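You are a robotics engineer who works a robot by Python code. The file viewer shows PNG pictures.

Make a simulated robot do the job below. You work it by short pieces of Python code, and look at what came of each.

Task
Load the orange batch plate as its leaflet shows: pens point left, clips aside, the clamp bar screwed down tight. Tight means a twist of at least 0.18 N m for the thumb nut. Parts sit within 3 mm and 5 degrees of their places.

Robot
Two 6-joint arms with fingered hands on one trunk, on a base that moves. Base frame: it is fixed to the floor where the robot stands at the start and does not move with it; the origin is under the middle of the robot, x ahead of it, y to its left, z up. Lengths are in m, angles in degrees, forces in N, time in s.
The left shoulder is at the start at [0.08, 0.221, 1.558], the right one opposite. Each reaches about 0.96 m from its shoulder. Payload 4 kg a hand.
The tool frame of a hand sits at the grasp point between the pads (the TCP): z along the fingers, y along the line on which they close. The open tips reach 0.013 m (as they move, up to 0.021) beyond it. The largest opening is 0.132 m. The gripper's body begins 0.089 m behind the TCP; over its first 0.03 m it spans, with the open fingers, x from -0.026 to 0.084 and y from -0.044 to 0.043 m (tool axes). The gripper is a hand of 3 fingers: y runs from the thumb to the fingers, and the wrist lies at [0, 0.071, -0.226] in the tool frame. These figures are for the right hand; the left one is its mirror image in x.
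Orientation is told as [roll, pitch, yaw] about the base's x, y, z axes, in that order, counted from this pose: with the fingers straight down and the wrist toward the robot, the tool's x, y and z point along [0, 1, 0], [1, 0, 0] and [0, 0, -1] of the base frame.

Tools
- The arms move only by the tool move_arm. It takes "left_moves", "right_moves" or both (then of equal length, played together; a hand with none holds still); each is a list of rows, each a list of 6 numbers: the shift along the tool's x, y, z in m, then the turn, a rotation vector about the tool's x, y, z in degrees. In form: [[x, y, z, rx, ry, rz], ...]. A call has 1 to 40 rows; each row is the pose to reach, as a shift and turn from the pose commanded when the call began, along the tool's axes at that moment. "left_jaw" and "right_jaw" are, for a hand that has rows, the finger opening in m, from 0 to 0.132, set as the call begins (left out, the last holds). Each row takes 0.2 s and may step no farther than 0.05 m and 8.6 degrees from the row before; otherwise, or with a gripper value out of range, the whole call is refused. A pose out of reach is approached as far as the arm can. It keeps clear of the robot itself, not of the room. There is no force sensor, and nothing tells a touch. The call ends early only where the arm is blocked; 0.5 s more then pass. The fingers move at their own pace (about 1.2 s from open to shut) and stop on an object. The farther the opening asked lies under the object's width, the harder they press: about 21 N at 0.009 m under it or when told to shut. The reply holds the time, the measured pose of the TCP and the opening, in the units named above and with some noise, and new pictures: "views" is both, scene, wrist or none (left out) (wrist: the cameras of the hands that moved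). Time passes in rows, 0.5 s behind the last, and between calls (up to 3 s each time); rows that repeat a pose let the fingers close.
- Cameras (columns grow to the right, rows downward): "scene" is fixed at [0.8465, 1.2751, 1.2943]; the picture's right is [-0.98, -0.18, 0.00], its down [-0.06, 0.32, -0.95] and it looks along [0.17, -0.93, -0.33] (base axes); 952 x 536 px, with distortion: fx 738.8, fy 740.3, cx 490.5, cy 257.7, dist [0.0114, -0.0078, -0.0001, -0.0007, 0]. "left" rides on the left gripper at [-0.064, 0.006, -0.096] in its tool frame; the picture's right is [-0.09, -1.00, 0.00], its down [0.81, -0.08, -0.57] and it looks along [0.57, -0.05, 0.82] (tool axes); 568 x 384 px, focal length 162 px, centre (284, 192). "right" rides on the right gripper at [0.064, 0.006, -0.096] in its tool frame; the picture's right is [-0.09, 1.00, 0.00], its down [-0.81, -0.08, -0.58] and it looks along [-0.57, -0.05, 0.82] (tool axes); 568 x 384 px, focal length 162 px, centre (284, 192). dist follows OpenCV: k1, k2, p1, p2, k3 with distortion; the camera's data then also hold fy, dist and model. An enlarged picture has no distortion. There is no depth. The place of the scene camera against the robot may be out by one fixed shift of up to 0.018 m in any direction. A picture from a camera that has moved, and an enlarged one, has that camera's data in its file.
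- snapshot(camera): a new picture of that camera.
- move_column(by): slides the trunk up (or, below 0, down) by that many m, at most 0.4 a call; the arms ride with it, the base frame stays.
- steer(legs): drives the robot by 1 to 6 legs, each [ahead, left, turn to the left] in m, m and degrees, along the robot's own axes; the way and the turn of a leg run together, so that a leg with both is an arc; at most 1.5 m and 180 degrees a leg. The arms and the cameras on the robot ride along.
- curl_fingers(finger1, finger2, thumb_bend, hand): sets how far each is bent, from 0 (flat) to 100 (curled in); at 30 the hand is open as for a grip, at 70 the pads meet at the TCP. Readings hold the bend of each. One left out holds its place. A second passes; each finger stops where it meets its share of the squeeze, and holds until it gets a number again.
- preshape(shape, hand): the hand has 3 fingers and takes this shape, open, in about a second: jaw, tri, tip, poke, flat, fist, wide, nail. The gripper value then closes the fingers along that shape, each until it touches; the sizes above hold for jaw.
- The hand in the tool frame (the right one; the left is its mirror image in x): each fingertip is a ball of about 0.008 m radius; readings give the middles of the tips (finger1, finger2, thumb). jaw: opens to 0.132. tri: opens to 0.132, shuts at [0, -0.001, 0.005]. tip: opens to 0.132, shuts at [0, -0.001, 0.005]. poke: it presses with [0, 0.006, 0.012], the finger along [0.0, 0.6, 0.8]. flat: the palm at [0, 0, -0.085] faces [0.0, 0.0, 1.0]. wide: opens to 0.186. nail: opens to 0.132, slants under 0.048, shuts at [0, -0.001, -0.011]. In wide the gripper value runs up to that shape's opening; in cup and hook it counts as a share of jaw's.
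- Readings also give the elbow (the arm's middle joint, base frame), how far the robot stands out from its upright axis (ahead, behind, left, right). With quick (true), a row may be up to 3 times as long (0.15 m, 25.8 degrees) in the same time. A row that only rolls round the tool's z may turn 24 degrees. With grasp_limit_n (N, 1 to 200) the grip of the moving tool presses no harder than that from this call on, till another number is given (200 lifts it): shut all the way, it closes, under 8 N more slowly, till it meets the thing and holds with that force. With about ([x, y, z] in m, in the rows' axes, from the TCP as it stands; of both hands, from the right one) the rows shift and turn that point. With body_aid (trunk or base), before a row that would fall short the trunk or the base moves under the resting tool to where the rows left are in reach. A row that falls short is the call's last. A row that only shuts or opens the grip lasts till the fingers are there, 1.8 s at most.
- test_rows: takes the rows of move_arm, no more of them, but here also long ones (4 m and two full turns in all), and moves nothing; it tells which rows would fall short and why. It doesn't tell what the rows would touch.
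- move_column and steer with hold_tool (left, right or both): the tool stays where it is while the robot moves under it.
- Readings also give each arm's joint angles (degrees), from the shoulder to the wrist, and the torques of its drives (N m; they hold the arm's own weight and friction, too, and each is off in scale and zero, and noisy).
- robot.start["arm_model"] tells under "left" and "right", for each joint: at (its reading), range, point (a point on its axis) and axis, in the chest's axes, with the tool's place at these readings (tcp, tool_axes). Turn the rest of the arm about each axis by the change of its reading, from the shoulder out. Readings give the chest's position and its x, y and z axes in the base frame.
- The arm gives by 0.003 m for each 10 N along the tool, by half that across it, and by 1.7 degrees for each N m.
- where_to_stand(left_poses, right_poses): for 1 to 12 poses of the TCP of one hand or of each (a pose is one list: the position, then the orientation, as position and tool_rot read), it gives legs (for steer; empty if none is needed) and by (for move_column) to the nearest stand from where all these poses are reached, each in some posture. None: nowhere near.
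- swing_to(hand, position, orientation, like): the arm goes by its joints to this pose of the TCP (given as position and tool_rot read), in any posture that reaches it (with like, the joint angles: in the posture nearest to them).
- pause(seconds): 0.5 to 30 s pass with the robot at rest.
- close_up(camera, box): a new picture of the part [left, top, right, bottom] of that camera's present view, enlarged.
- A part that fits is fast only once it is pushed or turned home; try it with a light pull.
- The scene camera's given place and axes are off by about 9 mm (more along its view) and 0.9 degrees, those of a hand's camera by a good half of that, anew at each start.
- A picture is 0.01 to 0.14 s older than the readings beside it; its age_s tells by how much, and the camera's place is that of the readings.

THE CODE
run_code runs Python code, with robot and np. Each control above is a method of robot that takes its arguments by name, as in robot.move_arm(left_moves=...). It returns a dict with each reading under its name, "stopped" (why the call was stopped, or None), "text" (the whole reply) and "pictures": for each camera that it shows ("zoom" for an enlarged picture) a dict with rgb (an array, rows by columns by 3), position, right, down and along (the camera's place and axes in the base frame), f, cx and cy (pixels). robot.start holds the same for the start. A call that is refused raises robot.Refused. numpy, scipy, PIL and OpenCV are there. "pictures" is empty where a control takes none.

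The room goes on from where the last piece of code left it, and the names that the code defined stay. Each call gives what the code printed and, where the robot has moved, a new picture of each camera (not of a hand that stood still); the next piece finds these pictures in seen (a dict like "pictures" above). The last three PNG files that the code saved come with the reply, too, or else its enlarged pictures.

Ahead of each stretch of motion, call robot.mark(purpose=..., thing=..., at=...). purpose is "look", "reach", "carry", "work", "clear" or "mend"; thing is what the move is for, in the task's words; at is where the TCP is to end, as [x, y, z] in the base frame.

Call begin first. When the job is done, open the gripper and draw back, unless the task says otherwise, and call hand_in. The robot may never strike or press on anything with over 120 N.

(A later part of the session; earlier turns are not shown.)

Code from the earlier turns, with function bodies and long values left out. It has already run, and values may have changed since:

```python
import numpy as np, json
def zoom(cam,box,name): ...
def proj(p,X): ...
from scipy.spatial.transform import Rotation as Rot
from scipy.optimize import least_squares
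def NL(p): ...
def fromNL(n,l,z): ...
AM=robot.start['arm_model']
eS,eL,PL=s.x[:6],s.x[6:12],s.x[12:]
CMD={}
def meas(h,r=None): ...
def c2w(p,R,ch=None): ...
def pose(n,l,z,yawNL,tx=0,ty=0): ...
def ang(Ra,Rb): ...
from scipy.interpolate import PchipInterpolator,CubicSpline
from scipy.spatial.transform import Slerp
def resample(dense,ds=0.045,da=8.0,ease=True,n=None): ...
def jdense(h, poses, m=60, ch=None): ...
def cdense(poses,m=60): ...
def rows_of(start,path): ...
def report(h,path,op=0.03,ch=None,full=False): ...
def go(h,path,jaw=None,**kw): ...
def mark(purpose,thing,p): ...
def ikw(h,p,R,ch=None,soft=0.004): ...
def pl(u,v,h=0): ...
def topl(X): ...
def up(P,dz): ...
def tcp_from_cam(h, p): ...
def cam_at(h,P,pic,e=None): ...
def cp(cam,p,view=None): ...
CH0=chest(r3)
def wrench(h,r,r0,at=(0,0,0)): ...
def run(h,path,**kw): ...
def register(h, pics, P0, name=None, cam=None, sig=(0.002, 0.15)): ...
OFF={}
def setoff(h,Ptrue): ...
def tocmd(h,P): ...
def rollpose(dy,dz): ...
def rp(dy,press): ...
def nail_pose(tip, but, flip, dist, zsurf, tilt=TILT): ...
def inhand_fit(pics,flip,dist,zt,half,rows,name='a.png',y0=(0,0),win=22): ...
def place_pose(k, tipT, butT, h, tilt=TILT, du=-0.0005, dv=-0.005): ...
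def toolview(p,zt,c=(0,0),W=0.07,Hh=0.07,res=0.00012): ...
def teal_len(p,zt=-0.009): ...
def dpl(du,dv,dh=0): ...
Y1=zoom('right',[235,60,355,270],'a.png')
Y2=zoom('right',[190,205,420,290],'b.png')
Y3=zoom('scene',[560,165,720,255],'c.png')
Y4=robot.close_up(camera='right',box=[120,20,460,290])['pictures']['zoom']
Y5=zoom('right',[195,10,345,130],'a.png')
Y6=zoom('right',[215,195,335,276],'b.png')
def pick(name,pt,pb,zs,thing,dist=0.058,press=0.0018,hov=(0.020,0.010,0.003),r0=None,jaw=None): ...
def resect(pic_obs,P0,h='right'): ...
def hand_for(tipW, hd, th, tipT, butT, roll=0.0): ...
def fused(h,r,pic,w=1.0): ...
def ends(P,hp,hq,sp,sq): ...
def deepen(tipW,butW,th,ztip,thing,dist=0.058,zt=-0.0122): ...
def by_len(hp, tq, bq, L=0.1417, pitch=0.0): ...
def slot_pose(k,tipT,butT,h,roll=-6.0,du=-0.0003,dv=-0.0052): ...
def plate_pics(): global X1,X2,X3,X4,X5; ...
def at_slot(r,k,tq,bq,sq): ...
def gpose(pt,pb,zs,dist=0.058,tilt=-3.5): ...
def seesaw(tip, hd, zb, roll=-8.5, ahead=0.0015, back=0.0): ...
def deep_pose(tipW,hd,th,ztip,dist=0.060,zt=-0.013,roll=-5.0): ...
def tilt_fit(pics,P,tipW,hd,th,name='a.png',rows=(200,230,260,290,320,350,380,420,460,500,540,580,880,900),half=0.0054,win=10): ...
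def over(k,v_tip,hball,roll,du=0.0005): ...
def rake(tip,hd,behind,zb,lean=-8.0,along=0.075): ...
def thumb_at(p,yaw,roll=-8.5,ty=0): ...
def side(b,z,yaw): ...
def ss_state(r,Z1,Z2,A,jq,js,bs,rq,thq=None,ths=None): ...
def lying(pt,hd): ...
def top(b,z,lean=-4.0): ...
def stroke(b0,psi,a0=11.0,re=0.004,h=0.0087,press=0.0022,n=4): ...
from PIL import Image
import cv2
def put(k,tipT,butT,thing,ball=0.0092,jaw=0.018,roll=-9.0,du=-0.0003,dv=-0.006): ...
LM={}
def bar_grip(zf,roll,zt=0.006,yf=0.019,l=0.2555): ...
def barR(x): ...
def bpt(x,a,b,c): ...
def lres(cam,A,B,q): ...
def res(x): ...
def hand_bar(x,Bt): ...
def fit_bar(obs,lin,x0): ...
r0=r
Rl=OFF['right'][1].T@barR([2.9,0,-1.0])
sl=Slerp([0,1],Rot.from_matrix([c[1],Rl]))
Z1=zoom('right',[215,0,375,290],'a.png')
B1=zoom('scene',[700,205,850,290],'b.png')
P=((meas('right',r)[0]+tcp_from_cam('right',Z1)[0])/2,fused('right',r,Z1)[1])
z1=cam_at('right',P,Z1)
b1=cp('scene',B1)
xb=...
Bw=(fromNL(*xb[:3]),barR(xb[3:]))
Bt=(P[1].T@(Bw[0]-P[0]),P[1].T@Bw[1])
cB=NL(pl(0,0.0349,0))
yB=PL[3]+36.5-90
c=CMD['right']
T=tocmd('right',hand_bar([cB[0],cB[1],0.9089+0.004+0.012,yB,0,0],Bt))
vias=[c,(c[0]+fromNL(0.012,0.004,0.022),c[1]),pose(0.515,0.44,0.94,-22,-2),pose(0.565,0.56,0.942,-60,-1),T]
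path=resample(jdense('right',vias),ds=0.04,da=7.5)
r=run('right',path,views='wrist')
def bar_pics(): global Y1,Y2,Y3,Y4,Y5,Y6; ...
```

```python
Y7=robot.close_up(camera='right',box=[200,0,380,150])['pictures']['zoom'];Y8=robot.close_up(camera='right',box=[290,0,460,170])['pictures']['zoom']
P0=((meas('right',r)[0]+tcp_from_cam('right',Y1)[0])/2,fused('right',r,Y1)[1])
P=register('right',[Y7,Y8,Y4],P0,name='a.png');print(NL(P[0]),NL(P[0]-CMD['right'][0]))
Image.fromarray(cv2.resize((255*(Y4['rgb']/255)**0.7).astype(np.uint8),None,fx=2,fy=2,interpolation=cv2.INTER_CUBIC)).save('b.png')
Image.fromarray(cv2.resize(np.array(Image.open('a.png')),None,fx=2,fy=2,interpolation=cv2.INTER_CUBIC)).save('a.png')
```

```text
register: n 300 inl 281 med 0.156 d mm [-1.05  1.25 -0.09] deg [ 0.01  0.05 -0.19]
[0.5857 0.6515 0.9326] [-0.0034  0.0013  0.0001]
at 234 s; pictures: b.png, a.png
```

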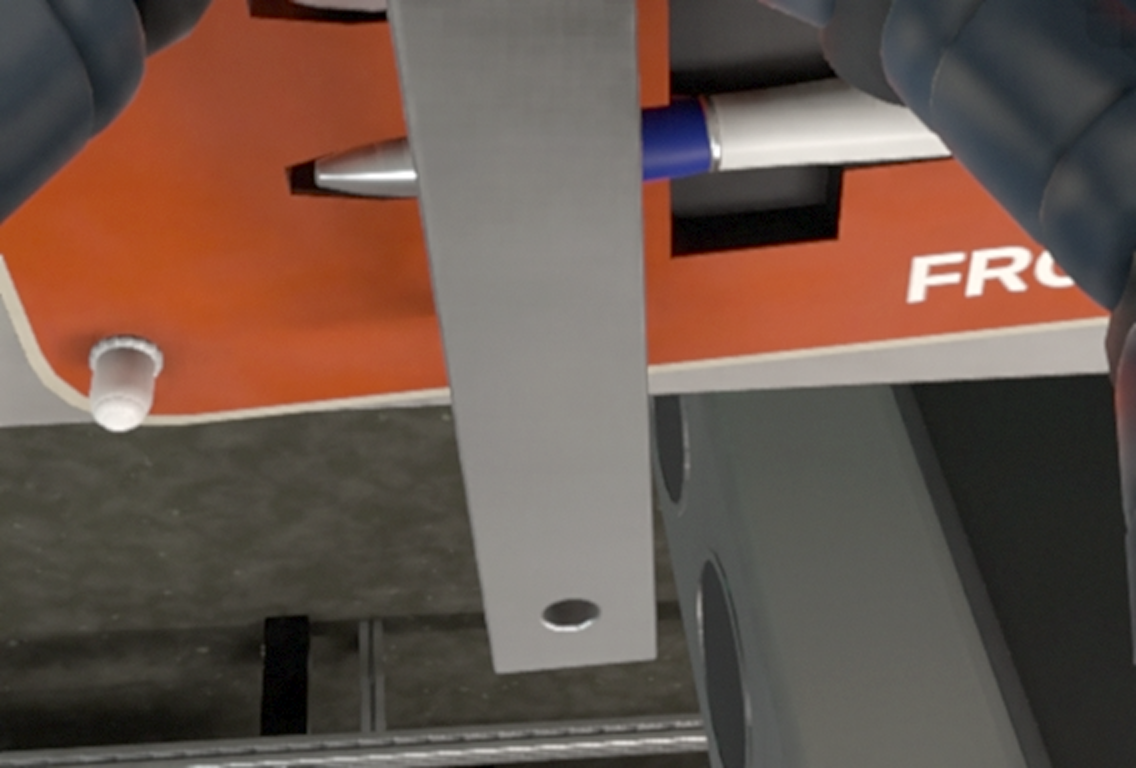

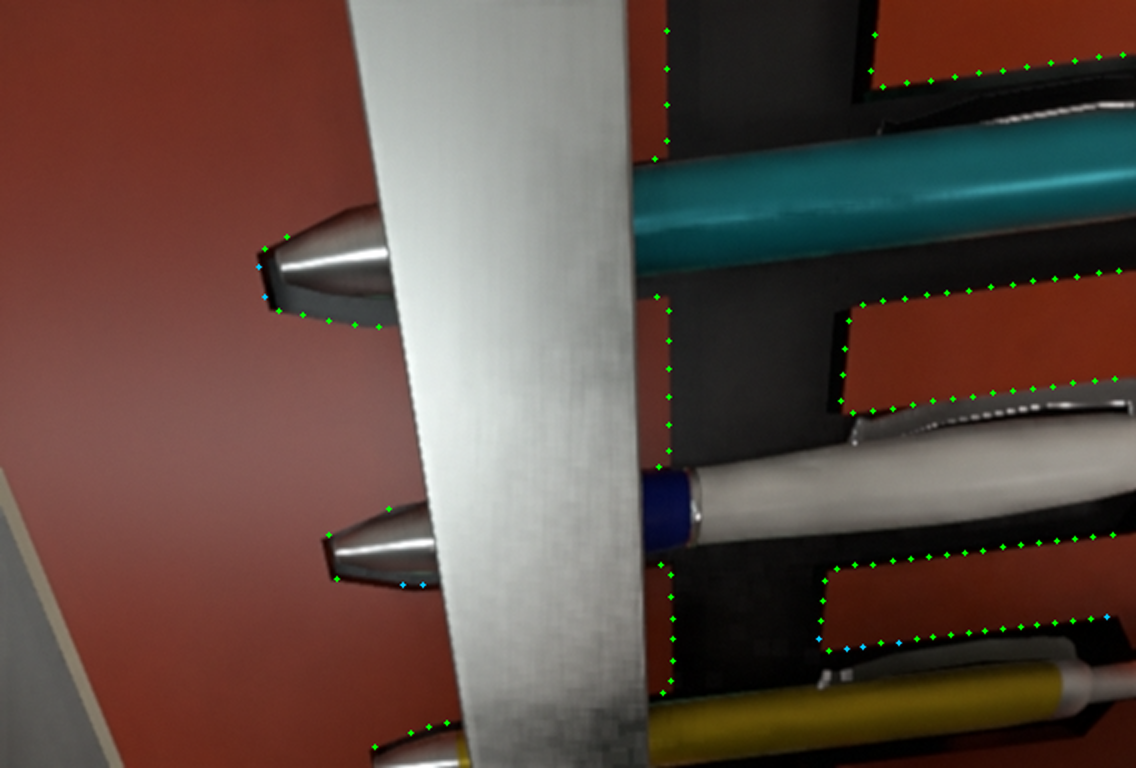

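```python
y2,y3=cp('scene',Y2),cp('scene',Y3);y4,y7=cam_at('right',P,Y4),cam_at('right',P,Y7)
SB,SF=pl(PL[9],PL[10],PL[11]),pl(-PL[9],PL[10],PL[11])
print('stud px',proj(y2,SB),(339,262),proj(y3,SF),(521,264))
def shift(cam,X,q):
    c_=dict(cam);dq=np.array(q)-proj(cam,X);c_['cx']=cam['cx']+dq[0];c_['cy']=cam['cy']+dq[1];return c_
def fit_bar2(obs,lin,x0,dims0=(0.272,0.0219,0.008,0.244),sd=(0.002,0.0004,0.0003,0.001)):
    def pt_(x,k):
        a=k[0]*x[6]/2 if abs(k[0])!=0.9 else np.sign(k[0])*x[9]/2
        return fromNL(*x[:3])+barR(x[3:6])@np.array([a,k[1]*x[7]/2,k[2]*x[8]/2])
    def res(x): return np.r_[np.concatenate([(proj(c_,pt_(x,k))-q)/s for c_,k,q,s in obs]),[lres(c_,pt_(x,(0.3,*k)),pt_(x,(-0.5,*k)),q)/s for c_,k,q,s in lin],(x[6:]-dims0)/np.array(sd)]
    s=least_squares(res,np.r_[x0,dims0],x_scale=[.001]*3+[1]*3+[.001]*4);x=s.x;print(x.round(4),'\n',s.fun.round(1))
    for nm,a,S_ in (('back',0.9,SB),('front',-0.9,SF)): print(nm,'hole bottom - stud top (u,v,h)',((topl(pt_(x,(a,0,1)))-topl(S_))*1e3).round(1))
    return x
y2s,y3s=shift(y2,SB,(339,262)),shift(y3,SF,(521,264))
obs=[(y2s,(0.9,0,-1),(325,110),1.5),(y2s,(1,-1,-1),(213,111),2),(y2s,(1,-1,1),(212,156),2),(y2s,(1,1,-1),(301,77),2.5),(y3s,(-0.9,0,-1),(520,104),1.5),(y3s,(-1,-1,-1),(573,153),2),(y3s,(-1,-1,1),(569,205),2),(y3s,(-1,1,-1),(650,108),2),(y3s,(-1,1,1),(645,160),2),
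 (y4,(-0.9,0,-1),(571/2,613/2),1),(y4,(-1,-1,-1),(495/2,673/2),1),(y4,(-1,1,-1),(656/2,658/2),1)]
lin=[(y7,(-1,-1),(351/2,5/2),1),(y7,(-1,-1),(470/2,760/2),1),(y7,(1,-1),(627/2,5/2),1),(y7,(1,-1),(649/2,760/2),1),(y4,(-1,-1),(391/2,5/2),1),(y4,(1,-1),(637/2,5/2),1)]
xb=fit_bar2(obs,lin,[cB[0],cB[1],0.925,yB,0,0]);print(yB)
print('stud dia',37/(y2['f']/((SB-y2['position'])@y2['along']))*1e3,43/(y3['f']/((SF-y3['position'])@y3['along']))*1e3,'hole dia',48/(y2['f']/((SB-y2['position'])@y2['along']))*1e3,58/(y3['f']/((SF-y3['position'])@y3['along']))*1e3)
```

```text
stud px [340.1632 260.5927] (339, 262) [521.5591 263.9223] (521, 264)
[  0.5819   0.651    0.9285 -85.2942   0.4585  -0.9928   0.2715   0.0217   0.0077   0.2442] 
 [ 0.4  0.6  0.1 -0.7  0.2  0.4 -0.9 -0.3 -0.2  1.  -0.  -0.6 -0.6  0.3  0.1 -0.3 -0.   0.2  0.1  0.5  0.7 -0.1  0.1  0.3 -0.3  0.6  0.2  0.3 -0.7 -0.  -0.2 -0.5 -0.8
  0.2]
back hole bottom - stud top (u,v,h) [ 2.6  1.1 16.8]
front hole bottom - stud top (u,v,h) [ 2.3  0.  14.8]
-85.53381899308317
stud dia 5.788398939500336 5.876823179394504 hole dia 7.509274299892328 7.926877776857702
at 234 s; pictures: none, as the robot has not moved
```

```python
setoff('right',P);Bw=(fromNL(*xb[:3]),barR(xb[3:6]));Bt=(P[1].T@(Bw[0]-P[0]),P[1].T@Bw[1]);print(Bt[0],Rot.from_matrix(Bt[1]).as_rotvec(degrees=True))
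def bar_at(hb,du=0,dv=0,dyaw=0,roll=0,pitch=0):   # hb: height of the bar's underside over the plate
    q=NL(pl(du,PL[10]+dv,hb+0.0039));return tocmd('right',hand_bar([*q,yB+dyaw,pitch,roll],Bt))
T=bar_at(PL[11]+0.003);print(NL(T[0]-CMD['right'][0])*1e3);r0=r
r=run('right',[up(T,0.004),T],views='wrist');print(wrench('right',r,r0)[0]);bar_pics()
Y7=robot.close_up(camera='right',box=[200,0,380,150])['pictures']['zoom'];Y8=robot.close_up(camera='right',box=[290,0,460,170])['pictures']['zoom']
P0=((meas('right',r)[0]+tcp_from_cam('right',Y1)[0])/2,fused('right',r,Y1)[1])
P=register('right',[Y7,Y8,Y4],P0);print(NL(P[0]),NL(P[0]-CMD['right'][0]))
def holes(P):
    for nm,a,S_ in (('back',0.1221,SB),('front',-0.1221,SF)): print(nm,((topl(P[0]+P[1]@(Bt[0]+Bt[1]@np.array([a,0,0.0039])))-topl(S_))*1e3).round(1))
holes(P)
Image.fromarray(cv2.resize((255*(Y4['rgb']/255)**0.7).astype(np.uint8),None,fx=2,fy=2,interpolation=cv2.INTER_CUBIC)).save('a.png')
```

```text
[-0.0038 -0.      0.0041] [ 2.1358  0.7255 -0.671 ]
[ -2.3272  -0.8811 -12.8104]
t 234.9 stopped None right [0.5856 0.6503 0.9202] rot [-0.5, -2.2, -122.8] w 0.0183 q [-61.2, 5.9, 0.0, 83.6, 23.2, -58.7, 140.8] trunk 0.029
   err tool [-1.2 -1.  -0.5] [0.01 0.05 0.24]
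[0.8 0.1 0.8]
register: n 261 inl 234 med 0.145 d mm [-1.45  0.99 -0.35] deg [-0.11 -0.03 -0.05]
[0.5834 0.6508 0.9192] [-0.0034  0.0015 -0.0005]
back [ 0.2 -0.   2.8]
front [-0.1  0.4  2. ]
at 235 s; pictures: scene, right, b.png, c.png, a.png
```

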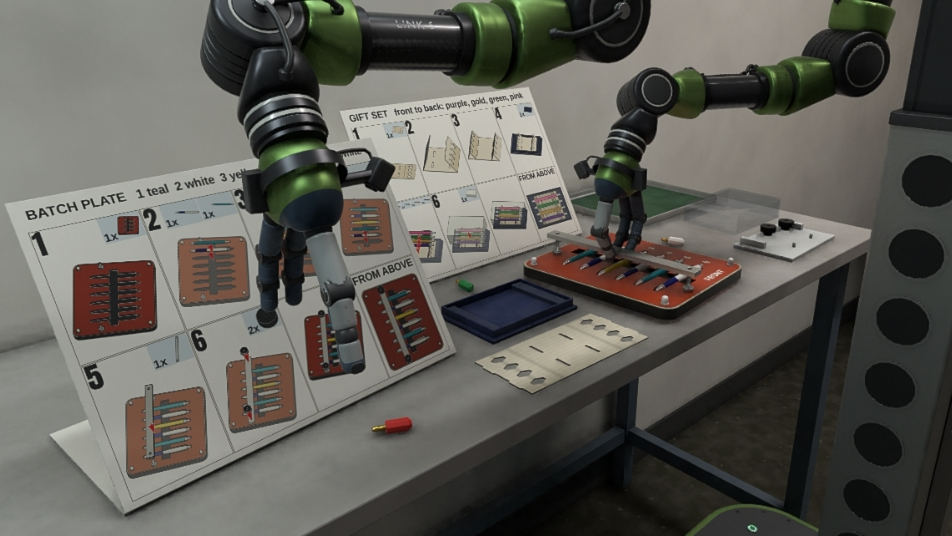

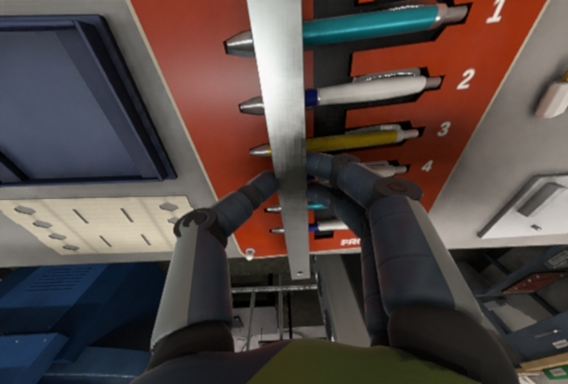

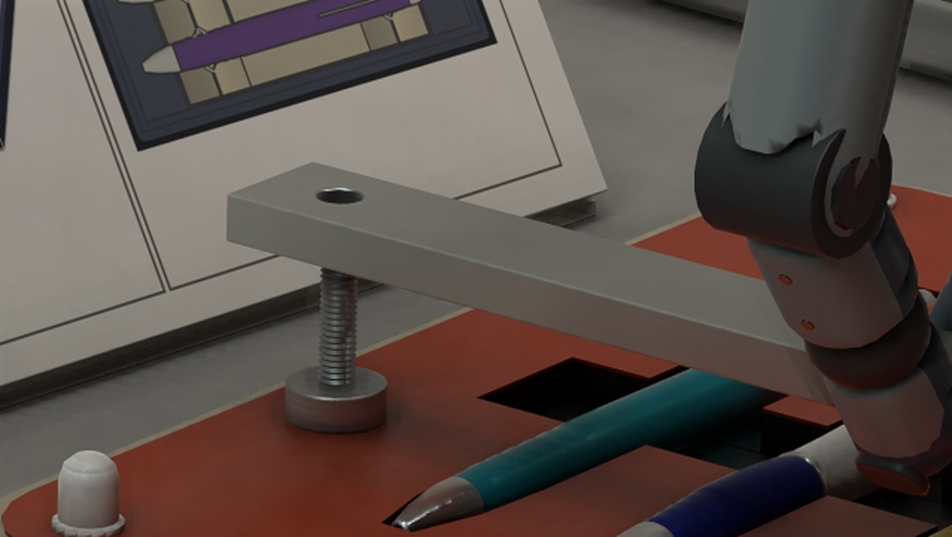

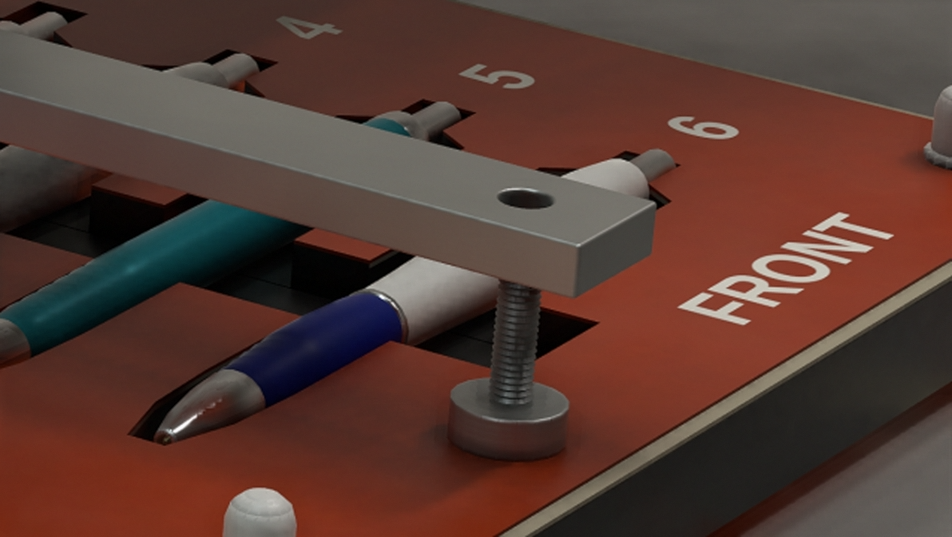

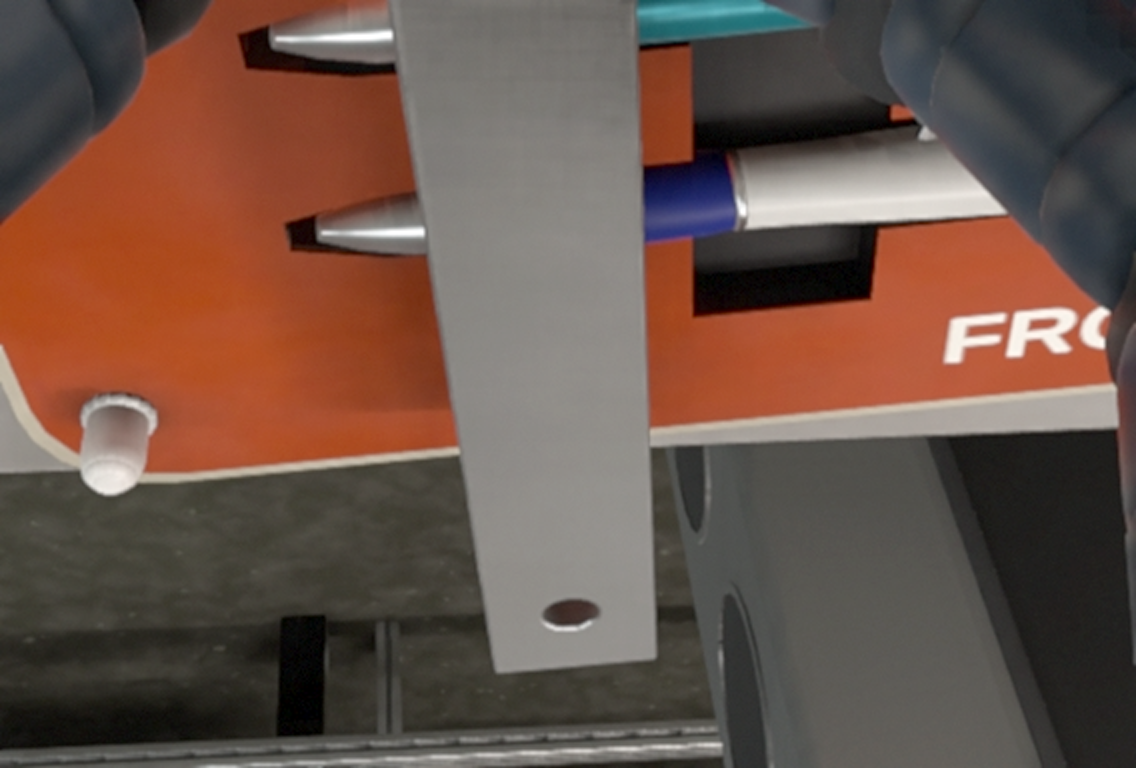

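```python
c=CMD['right'];r0=r
r=run('right',[up(c,-0.003),up(c,-0.006),up(c,-0.009)],views='wrist');print(wrench('right',r,r0)[0]);bar_pics()
Image.fromarray(cv2.resize((255*(Y4['rgb']/255)**0.7).astype(np.uint8),None,fx=2,fy=2,interpolation=cv2.INTER_CUBIC)).save('a.png')
```

```text
t 236.0 stopped None right [0.5857 0.65   0.9111] rot [-0.6, -2.2, -122.9] w 0.0183 q [-61.2, 6.1, 0.0, 81.9, 23.7, -57.2, 140.1] trunk 0.029
   err tool [-1.1 -0.7 -0.4] [ 0.01 -0.06  0.34]
[-0.4 -0.8  0.5]
at 236 s; pictures: scene, right, b.png, c.png, a.png
```

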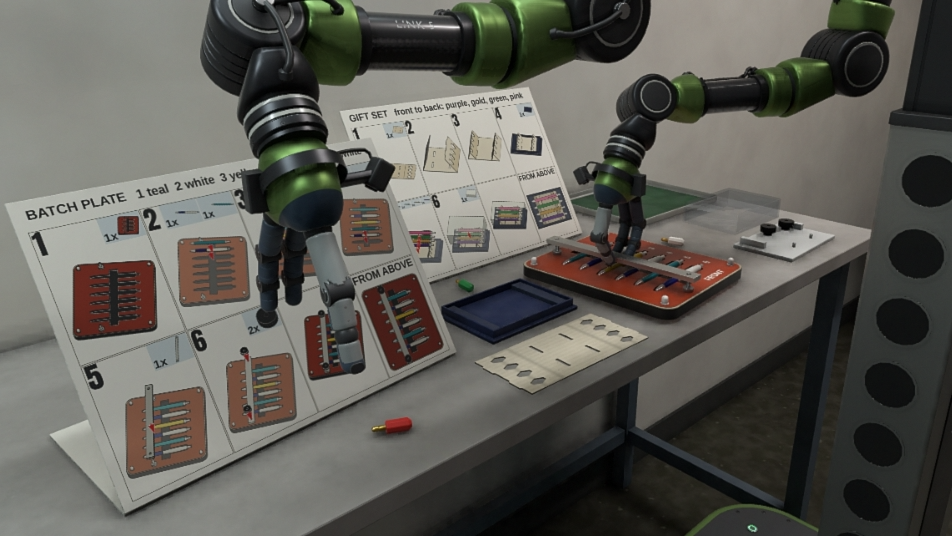

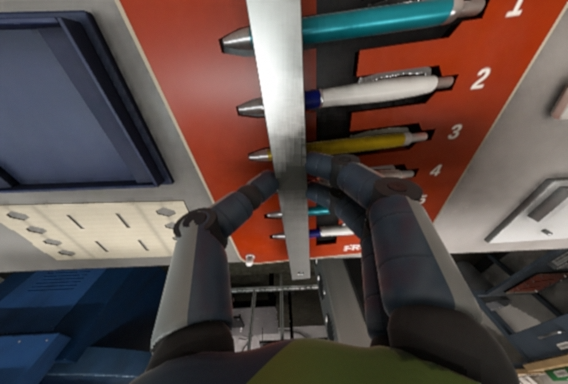

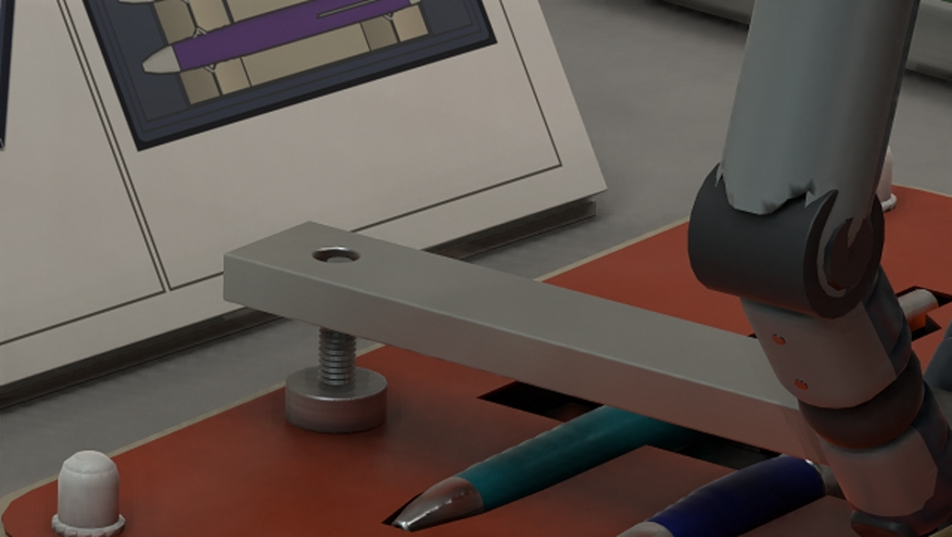

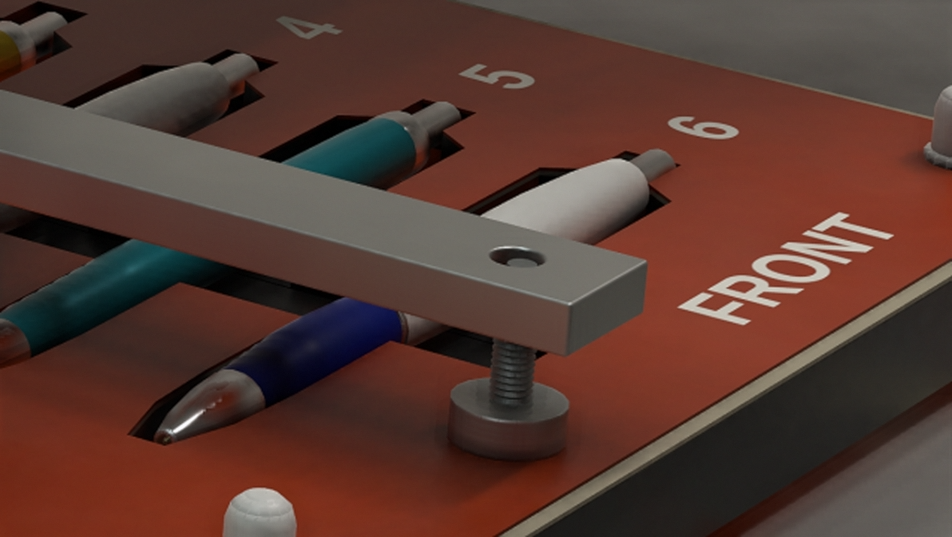

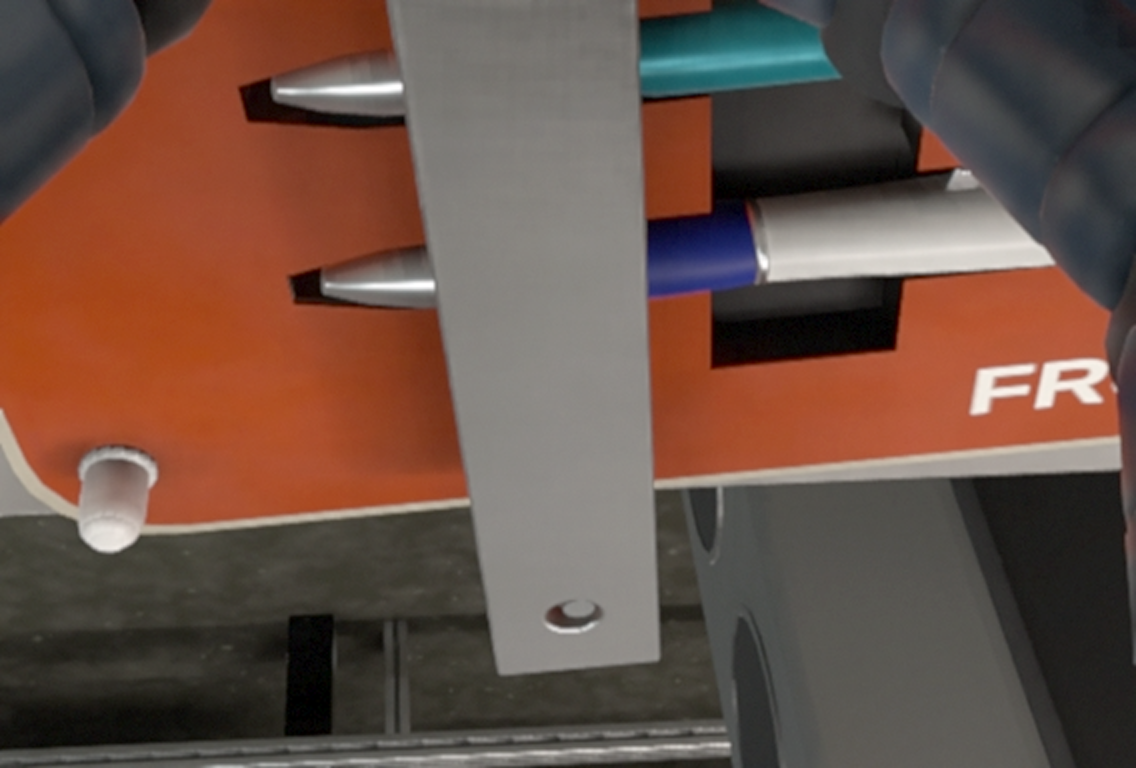

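```python
c=CMD['right'];r0=r
r=run('right',[up(c,-0.005),up(c,-0.0092)]);print(wrench('right',r,r0)[0])
c=CMD['right'];mark('clear','clamp bar',c[0]+[0,0,0.04])
r=go('right',[c,c,up(c,0.002),up(c,0.012)],jaw=0.036,views='wrist');print(r['right_fingertips']);bar_pics()
```

```text
t 236.8 stopped None right [0.5854 0.6495 0.9014] rot [-0.7, -2.2, -122.8] w 0.0183 q [-61.2, 6.3, 0.0, 80.1, 24.2, -55.8, 139.3] trunk 0.029
   err tool [-1.4 -0.2  0.1] [ 0.01 -0.15  0.24]
[-0.   0.8 -0.7]
t 239.0 stopped None right [0.5851 0.6492 0.9133] rot [-0.6, -2.2, -122.8] w 0.0351 q [-61.2, 5.9, 0.0, 82.6, 23.6, -57.7, 140.3] trunk 0.029
   err tool [-1.7  0.1  0.2] [ 0.01 -0.05  0.24]
[[0.0123, 0.0262, 0.0054], [-0.0126, 0.0261, 0.0046], [0.0001, -0.0278, 0.0036]]
at 239 s; pictures: scene, right, a.png, b.png, c.png
```

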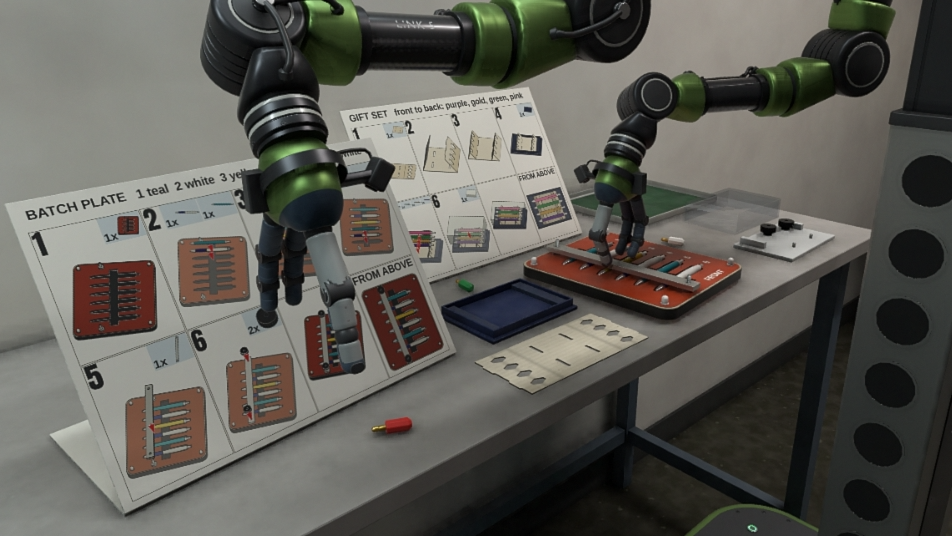

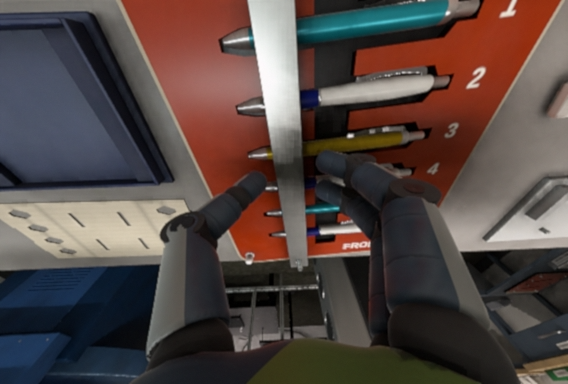

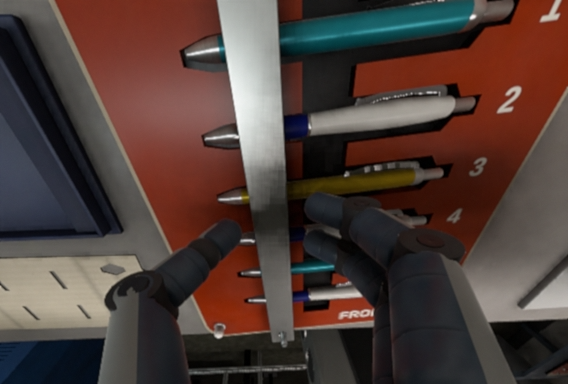

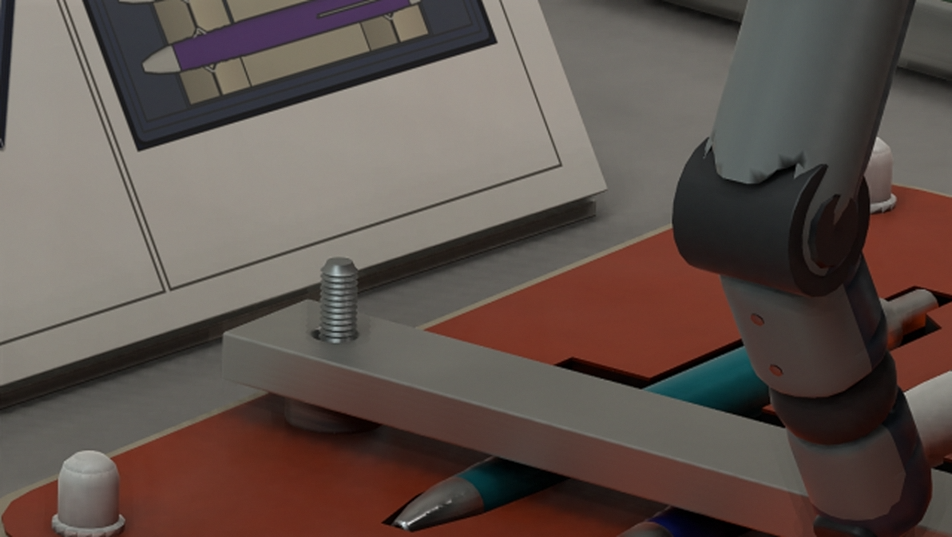

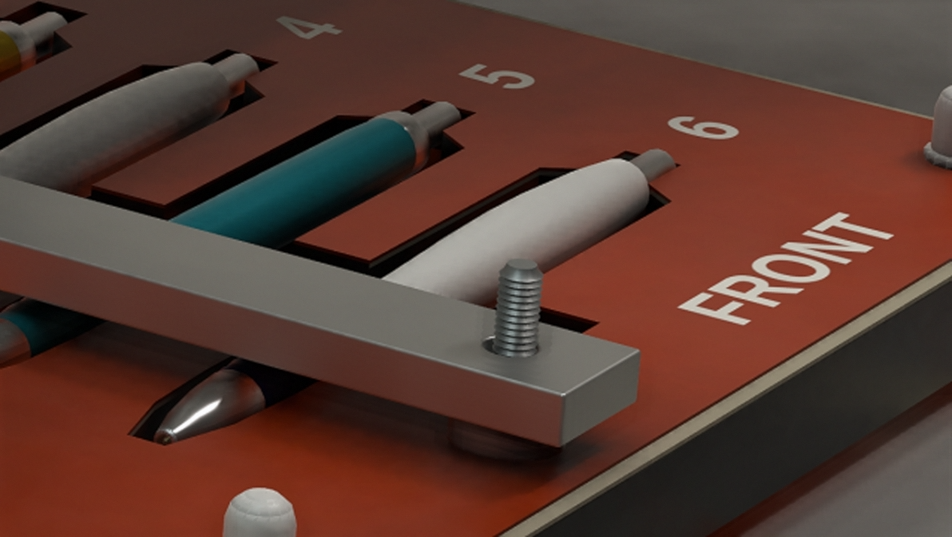

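```python
def nut_pose(X,zball,yaw,yc=0.002):
    R=pose(0,0,0,yaw)[1];p=np.r_[X[:2],zball+0.0042]-R@np.array([0,yc,0]);return p,R
def chest(dn=0,dl=0,dz=0):
    return (np.array(CH0[0])+fromNL(dn,dl,dz),CH0[1])
print(CH0,r['chest position'])
for nm,S_ in (('front',SF),('back',SB)):
    for ch_nm,ch in (('now',None),('down6',chest(0,0,-0.06)),('left8',chest(0,0.08,0)),('back10',chest(-0.1,0,0))):
        out=[]
        for y in range(255,-125,-30):
            qs=[ikw('right',*nut_pose(S_,z,y),ch) for z in (0.922,0.909)]
            out.append('%d:'%y+('X' if any(q is None for q in qs) else '%d/%d/%d'%(qs[0][3],qs[0][5],qs[0][6])))
        print(nm,ch_nm,' '.join(out))
c=CMD['right']
pp=[up(c,0.03)]+[nut_pose(SF,0.94,y) for y in range(-80,250,30)]
print(robot.test_rows(right_moves=rows_of(c,pp))['text'])
```

```text
(array([0.5165, 0.168 , 1.5574]), array([[ 0.8022,  0.597 ,  0.003 ],
       [-0.597 ,  0.8022, -0.0002],
       [-0.0025, -0.0017,  1.    ]])) [0.5145, 0.1735, 1.5583]
front now 255:95/-51/-171 225:92/-62/-131 195:87/-80/-102 165:80/-98/-78 135:73/-113/-53 105:69/-123/-25 75:67/-125/5 45:70/-120/36 15:76/-108/62 -15:83/-92/86 -45:89/-73/111 -75:94/-56/144 -105:95/-51/-171
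front down6 255:105/-61/-172 225:102/-71/-136 195:97/-88/-108 165:91/-106/-84 135:84/-122/-59 105:80/-133/-29 75:79/-136/6 45:81/-129/41 15:87/-116/69 -15:93/-99/93 -45:100/-81/118 -75:104/-66/148 -105:105/-61/-172
front left8 255:106/-50/-174 225:104/-61/-131 195:100/-80/-102 165:95/-100/-79 135:90/-116/-56 105:86/-126/-28 75:85/-130/3 45:87/-124/34 15:91/-112/61 -15:96/-96/84 -45:101/-76/108 -75:105/-57/140 -105:106/-50/-174
front back10 255:90/-51/169 225:89/-55/-146 195:85/-71/-113 165:78/-90/-87 135:70/-106/-63 105:63/-117/-37 75:60/-122/-7 45:61/-121/23 15:66/-112/51 -15:74/-98/76 -45:82/-80/100 -75:88/-62/129 -105:90/-51/169
back now 255:72/-51/149 225:73/-48/-165 195:69/-59/-125 165:60/-76/-96 135:48/-91/-70 105:31/-100/-43 75:X 45:X 15:X -15:42/-96/60 -45:56/-82/86 -75:66/-65/113 -105:72/-51/149
back down6 255:83/-61/153 225:84/-58/-167 195:80/-68/-131 165:73/-84/-103 135:62/-100/-77 105:52/-113/-50 75:43/-120/-21 45:42/-121/9 15:48/-117/40 -15:58/-106/67 -45:69/-91/93 -75:78/-74/120 -105:83/-61/153
back left8 255:85/-56/142 225:86/-50/-174 195:84/-59/-133 165:78/-77/-103 135:69/-94/-78 105:61/-109/-53 75:54/-117/-25 45:52/-120/3 15:55/-116/33 -15:63/-106/59 -45:72/-90/84 -75:80/-72/110 -105:85/-56/142
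back back10 255:52/-48/135 225:55/-41/-177 195:51/-49/-131 165:39/-64/-97 135:X 105:X 75:X 45:X 15:X -15:X -45:X -75:41/-62/100 -105:52/-48/135
right hand would fall short: row 6, 7, 8, 9, 10, 11, 12 (row 6: joint 5 at its end (1 is at the shoulder); short by 0.003 m and 15.0 degrees; another posture of the arm reaches the last pose; with body_aid the robot looks for a place from which the rows are in reach)
right fingertips at the last pose, as now bent (base frame): [[0.725, 0.231, 0.938], [0.724, 0.254, 0.939], [0.777, 0.246, 0.94]]
at 239 s; pictures: scene
```

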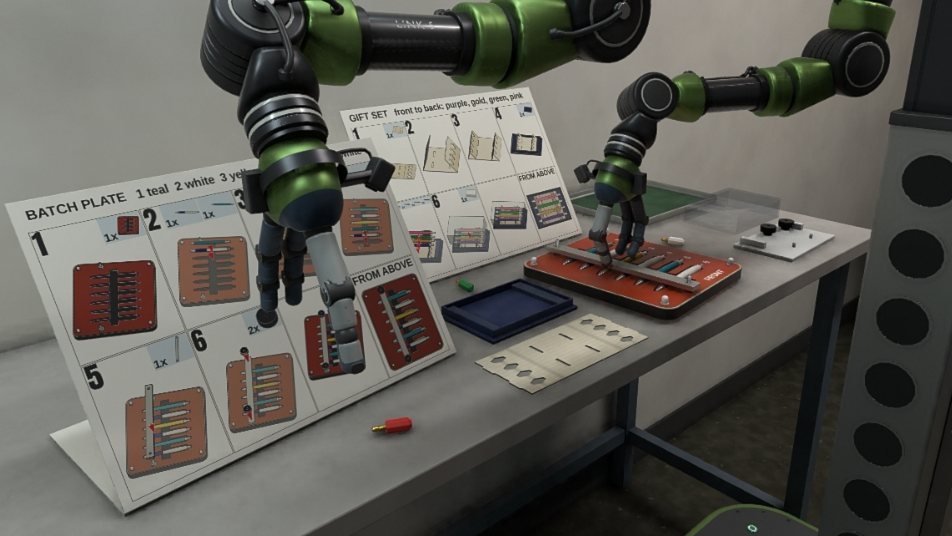

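```python
sh=NL(c2w(np.array(AM['right']['point'][1]),np.eye(3),None)[0]);print('shoulder',sh,NL(SF),NL(SB))
def nut_pose(X,zball,yaw,yc=0.002,lean=0.0):
    R=pose(0,0,0,yaw,lean)[1];return np.r_[X[:2],zball]-R@np.array([0,yc,0.0042]),R
for lean in (0,-4,-7):
  print('lean',lean)
  for dz in (0.029,0,-0.04):
    o=[]
    for d_ in (0.42,0.44,0.46,0.47,0.48,0.49,0.50,0.51,0.52,0.53):
        X=fromNL(sh[0]+d_*0.5,sh[1]+d_*0.866,0);qs=[ikw('right',*nut_pose(X,z,60+y,lean=lean),chest(0,0,dz),soft=0) for z in (0.922,0.909) for y in (-45,-30,-15,0,15,30,45)]
        o.append('%.2f:'%d_+('X' if any(q is None for q in qs) else '%d/%d'%(min(q[3] for q in qs),min(q[5] for q in qs))))
    print(dz,' '.join(o))
```

```text
shoulder [0.3895 0.223  1.5583] [0.4579 0.6407 0.9088] [0.7012 0.6597 0.9088]
lean 0
0.029 0.42:58/-120 0.44:51/-118 0.46:44/-115 0.47:39/-114 0.48:33/-112 0.49:25/-109 0.50:X 0.51:X 0.52:X 0.53:X
0 0.42:65/-126 0.44:59/-124 0.46:53/-122 0.47:49/-120 0.48:45/-119 0.49:40/-117 0.50:35/-115 0.51:27/-112 0.52:X 0.53:X
-0.04 0.42:73/-133 0.44:68/-131 0.46:63/-129 0.47:60/-128 0.48:56/-127 0.49:53/-126 0.50:49/-124 0.51:44/-122 0.52:39/-120 0.53:33/-118
lean -4
0.029 0.42:64/-118 0.44:58/-117 0.46:51/-114 0.47:48/-113 0.48:43/-112 0.49:39/-110 0.50:33/-108 0.51:24/-105 0.52:X 0.53:X
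0 0.42:70/-123 0.44:65/-122 0.46:59/-120 0.47:56/-119 0.48:53/-118 0.49:49/-117 0.50:45/-115 0.51:40/-113 0.52:34/-111 0.53:26/-109
-0.04 0.42:78/-130 0.44:73/-129 0.46:68/-127 0.47:65/-127 0.48:62/-126 0.49:59/-124 0.50:56/-123 0.51:52/-122 0.52:48/-120 0.53:44/-119
lean -7
0.029 0.42:67/-116 0.44:62/-115 0.46:56/-113 0.47:53/-112 0.48:49/-111 0.49:45/-110 0.50:41/-108 0.51:35/-106 0.52:28/-104 0.53:X
0 0.42:74/-122 0.44:69/-120 0.46:64/-119 0.47:61/-118 0.48:58/-117 0.49:54/-116 0.50:51/-114 0.51:47/-113 0.52:42/-111 0.53:37/-109
-0.04 0.42:81/-128 0.44:77/-127 0.46:72/-126 0.47:69/-125 0.48:67/-124 0.49:64/-123 0.50:61/-122 0.51:57/-121 0.52:54/-120 0.53:50/-118
at 239 s; pictures: none, as the robot has not moved
```

```python
def rolled(P,a): return P[0],P[1]@Rot.from_rotvec([0,0,a],degrees=True).as_matrix()
def zturn_path(h,A,tilt_R,B,total,pos,nz,n_in=2,n_out=3):
    # tilt to a fixed tool axis, roll about it by 'total' in nz rows, tilt to the goal; pos: positions of all rows
    R1=tilt_R;R2=R1@Rot.from_rotvec([0,0,total],degrees=True).as_matrix()
    s1=Slerp([0,1],Rot.from_matrix([A[1],R1]));s2=Slerp([0,1],Rot.from_matrix([R2,B[1]]))
    Rs=[s1((i+1)/n_in).as_matrix() for i in range(n_in)]+[R1@Rot.from_rotvec([0,0,total*(i+1)/nz],degrees=True).as_matrix() for i in range(nz)]+[s2((i+1)/n_out).as_matrix() for i in range(n_out)]
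    return list(zip(pos,Rs))
def spline(pts,n,ease=True):
    pts=np.array(pts);d=np.r_[0,np.cumsum(np.linalg.norm(np.diff(pts,axis=0),axis=1))];w=np.ones(n)
    if ease: w[0]=w[-1]=0.45
    return PchipInterpolator(d,pts)(np.cumsum(w)/w.sum()*d[-1])
def tilted(yaw,az,t):   # hand of this yaw, its top leaning t degrees toward heading az+180
    return Rot.from_rotvec(-t*fromNL(-np.sin(np.radians(az)),np.cos(np.radians(az)),0),degrees=True).as_matrix()@pose(0,0,0,yaw)[1]
NUT1=LM['nut1']+fromNL(0.0015,0,0);NUT2=LM['nut2']+fromNL(0.001,0,0)
c=CMD['right'];H=nut_pose(NUT1,0.882+0.028,150,lean=-5);OFF['right']=(fromNL(-0.001,0.001,0),np.eye(3));H=tocmd('right',H)
pos=spline([c[0],c[0]+[0,0,0.025],fromNL(0.57,0.52,0.945),fromNL(0.535,0.36,0.94),H[0]+[0,0,0.012],H[0]],16)
path=zturn_path('right',c,tilted(-78,52,16),H,-215,pos,10,3,3)
report('right',path,full=True);print([round(ang(a[1],b[1]),1) for a,b in zip([c]+path,path)],[round(np.linalg.norm(a[0]-b[0]),3) for a,b in zip([c]+path,path)])
print(robot.test_rows(right_moves=rows_of(c,path))['text'])
```

```text
[0.587 0.649 0.93 ] [  4.   2. -83.] [-61.   2.   0.  88.  26. -56. 135.]
[0.586 0.645 0.94 ] [  8.   6. -80.] [-61.  -1.   0.  93.  28. -53. 129.]
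[0.584 0.624 0.943] [ 12.  10. -77.] [-59.  -7.   0.  98.  34. -49. 119.]
[0.58  0.59  0.944] [ 15.   5. -56.] [-54.  -9.   0. 101.  41. -66.  96.]
[0.575 0.553 0.945] [ 16.  -1. -35.] [-49. -10.   0. 103.  41. -84.  77.]
[0.57  0.52  0.945] [ 15.  -7. -14.] [-48. -11.   0. 105.  36. -99.  60.]
[0.564 0.492 0.945] [ 11. -11.   7.] [ -48.  -11.    0.  107.   27. -110.   42.]
[0.558 0.464 0.944] [  6. -15.  29.] [ -50.  -13.    0.  109.   15. -117.   22.]
[0.551 0.436 0.943] [  0. -16.  51.] [ -53.  -17.    0.  112.    1. -119.    2.]
[0.544 0.408 0.942] [ -6. -15.  73.] [ -56.  -21.    0.  115.  -13. -116.  -18.]
[0.538 0.38  0.941] [-11. -12.  95.] [ -59.  -27.    0.  118.  -24. -108.  -35.]
[0.534 0.351 0.94 ] [-14.  -7. 116.] [-62. -34.   0. 120. -34. -96. -49.]
[0.531 0.315 0.937] [-16.  -1. 137.] [-61. -42.   0. 122. -42. -78. -62.]
[0.529 0.282 0.933] [-11.  -2. 142.] [-45. -44.   0. 123. -39. -69. -81.]
[0.528 0.266 0.926] [ -5.  -3. 146.] [-36. -43.   0. 122. -36. -65. -96.]
[0.528 0.266 0.914] [  0.  -5. 150.] [ -36.  -40.    0.  119.  -34.  -67. -104.]
right 16 rows, joint margin -3.8 {'wall': 0.315, 'leaf2': 0.19, 'leaf1': 0.297, 'box': 0.026, 'nuts': 0.009, 'studs': 0.099}
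[np.float64(6.6), np.float64(6.6), np.float64(6.6), np.float64(21.5), np.float64(21.5), np.float64(21.5), np.float64(21.5), np.float64(21.5), np.float64(21.5), np.float64(21.5), np.float64(21.5), np.float64(21.5), np.float64(21.5), np.float64(7.1), np.float64(7.1), np.float64(7.1)] [np.float64(0.016), np.float64(0.011), np.float64(0.022), np.float64(0.034), np.float64(0.038), np.float64(0.033), np.float64(0.029), np.float64(0.029), np.float64(0.029), np.float64(0.029), np.float64(0.029), np.float64(0.029), np.float64(0.036), np.float64(0.034), np.float64(0.017), np.float64(0.012)]
right hand would fall short: row 8, 9, 10, 11 (row 8: joint 5 at its end (1 is at the shoulder); short by 0.006 m and 4.0 degrees; another posture of the arm reaches the last pose; with body_aid the robot looks for a place from which the rows are in reach)
right fingertips at the last pose, as now bent (base frame): [[0.56, -0.079, 0.91], [0.583, -0.07, 0.911], [0.593, -0.123, 0.907]]
at 239 s; pictures: scene
```

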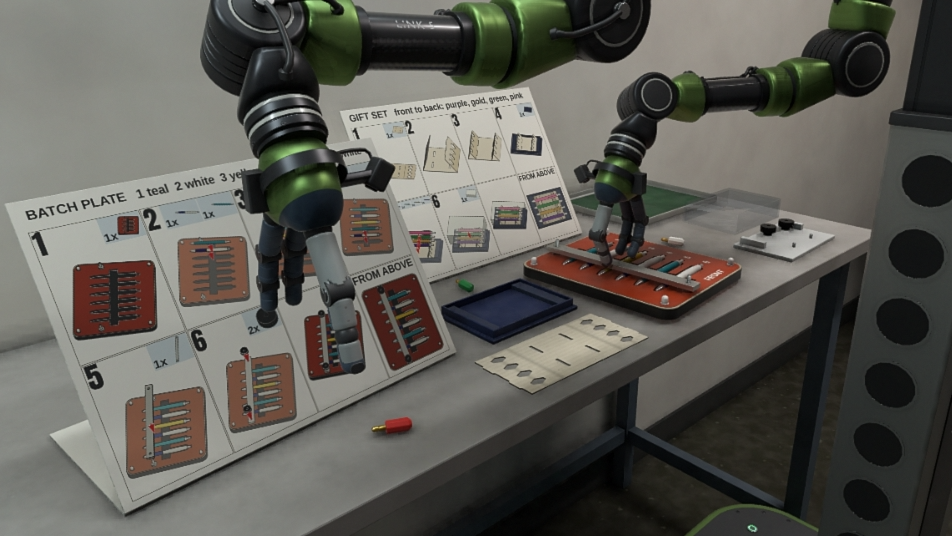

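```python
for y in (-60,-45,-30,-15):
    p_=nut_pose(NUT1,0.882,y,lean=-4);print(y,ikw('right',*p_),ikw('right',*up(p_,0.04))[5].round(),robot.test_rows(right_moves=rows_of(c,[up(c,0.03),up(p_,0.03),p_]))['text'][:120])
print([(y,ikw('right',*nut_pose(SB,0.923,y,lean=-4)).round()[[3,5,6]]) for y in (20,10,0,-60,-110,-125)])
H=tocmd('right',nut_pose(NUT1,0.882+0.026,-45,lean=-4))
vias=[up(c,0.006),up(c,0.022),pose(0.565,0.50,0.945,-70,-4),pose(0.535,0.33,0.935,-50,-5),H]
path=resample(jdense('right',vias),ds=0.045,da=8);report('right',path,full=True);print(robot.test_rows(right_moves=rows_of(c,path))['text'][:200])
```

```text
-60 [ -0.2675 -32.0264   0.     110.7317  31.0819 -97.4484  59.0117] -103.0 every row is in reach
right fingertips at the last pose, as now bent (base frame): [[0.59, -0.12, 0.881], [0.566, -0.118
-45 [  -3.0108  -30.3948    0.      109.9046   26.8379 -103.9582   48.6724] -109.0 every row is in reach
right fingertips at the last pose, as now bent (base frame): [[0.596, -0.117, 0.881], [0.573, -0.1
-30 [  -6.2835  -29.042     0.      109.1805   21.6884 -109.2497   37.9434] -115.0 every row is in reach
right fingertips at the last pose, as now bent (base frame): [[0.602, -0.112, 0.882], [0.58, -0.12
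-15 [  -9.9169  -28.015     0.      108.608    15.6942 -113.2424   26.6945] -119.0 right hand would fall short: row 2 (row 2: joint 5 at its end (1 is at the shoulder); short by 0.012 m and 2.0 degrees; 
[(20, array([  36., -105.,   31.])), (10, array([  39., -103.,   40.])), (0, array([  42., -101.,   49.])), (-60, array([ 62., -74., 102.])), (-110, array([ 70., -53., 158.])), (-125, array([ 71., -51., 179.]))]
[0.586 0.649 0.94 ] [ -0.  -2. -86.] [-61.   5.   0.  88.  23. -62. 141.]
[0.581 0.615 0.959] [ -0.  -2. -81.] [-59.   1.   0.  96.  26. -68. 136.]
[0.575 0.574 0.955] [ -0.  -2. -77.] [-56.  -4.   0. 101.  28. -71. 130.]
[0.569 0.533 0.949] [ -0.  -3. -73.] [-52.  -9.   0. 105.  31. -74. 123.]
[0.564 0.491 0.944] [  0.  -4. -69.] [-48. -14.   0. 108.  32. -78. 115.]
[0.56  0.45  0.941] [ -0.  -6. -65.] [-44. -18.   0. 111.  33. -83. 107.]
[0.553 0.408 0.94 ] [ -0.  -7. -60.] [-38. -22.   0. 114.  33. -88.  99.]
[0.544 0.367 0.938] [ -1.  -7. -55.] [-31. -26.   0. 117.  33. -93.  88.]
[0.535 0.327 0.934] [  0.  -5. -50.] [ -20.  -29.    0.  118.   33. -100.   72.]
[0.53  0.288 0.92 ] [  0.  -5. -46.] [  -9.  -31.    0.  116.   30. -105.   57.]
[0.524 0.269 0.912] [  0.  -4. -45.] [  -3.  -31.    0.  115.   27. -108.   50.]
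right 11 rows, joint margin 7.3 {'wall': 0.308, 'leaf2': 0.188, 'leaf1': 0.294, 'box': 0.03, 'nuts': 0.007, 'studs': 0.105}
every row is in reach
right fingertips at the last pose, as now bent (base frame): [[0.597, -0.119, 0.907], [0.573, -0.122, 0.908], [0.577, -0.068, 0.906]]
at 239 s; pictures: scene
```

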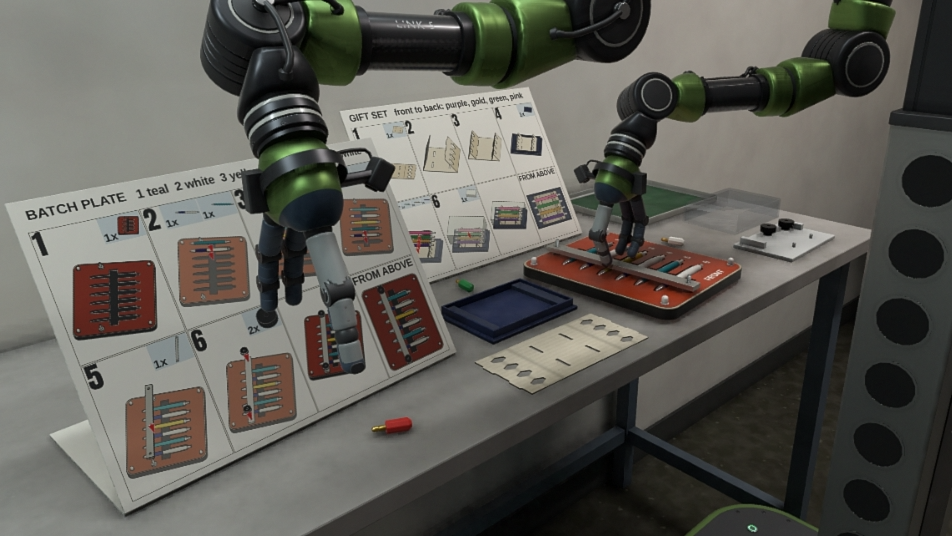

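```python
vias=[c,up(c,0.018),pose(0.57,0.52,0.94,-71,-3),pose(0.533,0.33,0.932,-50,-4),H]
path=resample(cdense(vias),ds=0.045,da=8);report('right',path)
mark('reach','thumb nut',nut_pose(NUT1,0.882,-45,lean=-4)[0])
r=run('right',path,jaw=0.040,views='wrist');print(r['right_fingertips'])
Z1=zoom('right',[225,85,365,235],'a.png');B2=zoom('scene',[735,195,815,255],'b.png');X3=zoom('scene',[525,220,745,320],'c.png')
```

```text
right 11 rows, joint margin 7.3 {'wall': 0.308, 'leaf2': 0.184, 'leaf1': 0.293, 'box': 0.032, 'nuts': 0.007, 'studs': 0.103}
t 241.8 stopped None right [0.5234 0.2703 0.9119] rot [0.1, -3.8, -81.6] w 0.0388 q [-2.9, -31.2, 0.0, 114.6, 27.5, -107.4, 50.5] trunk 0.029
   err tool [ 0.3 -1.5  0. ] [0.2  0.09 0.1 ]
[[0.0123, 0.0278, 0.0058], [-0.0124, 0.0275, 0.0061], [-0.0001, -0.0291, 0.0036]]
at 242 s; pictures: scene, right, a.png, b.png, c.png
```

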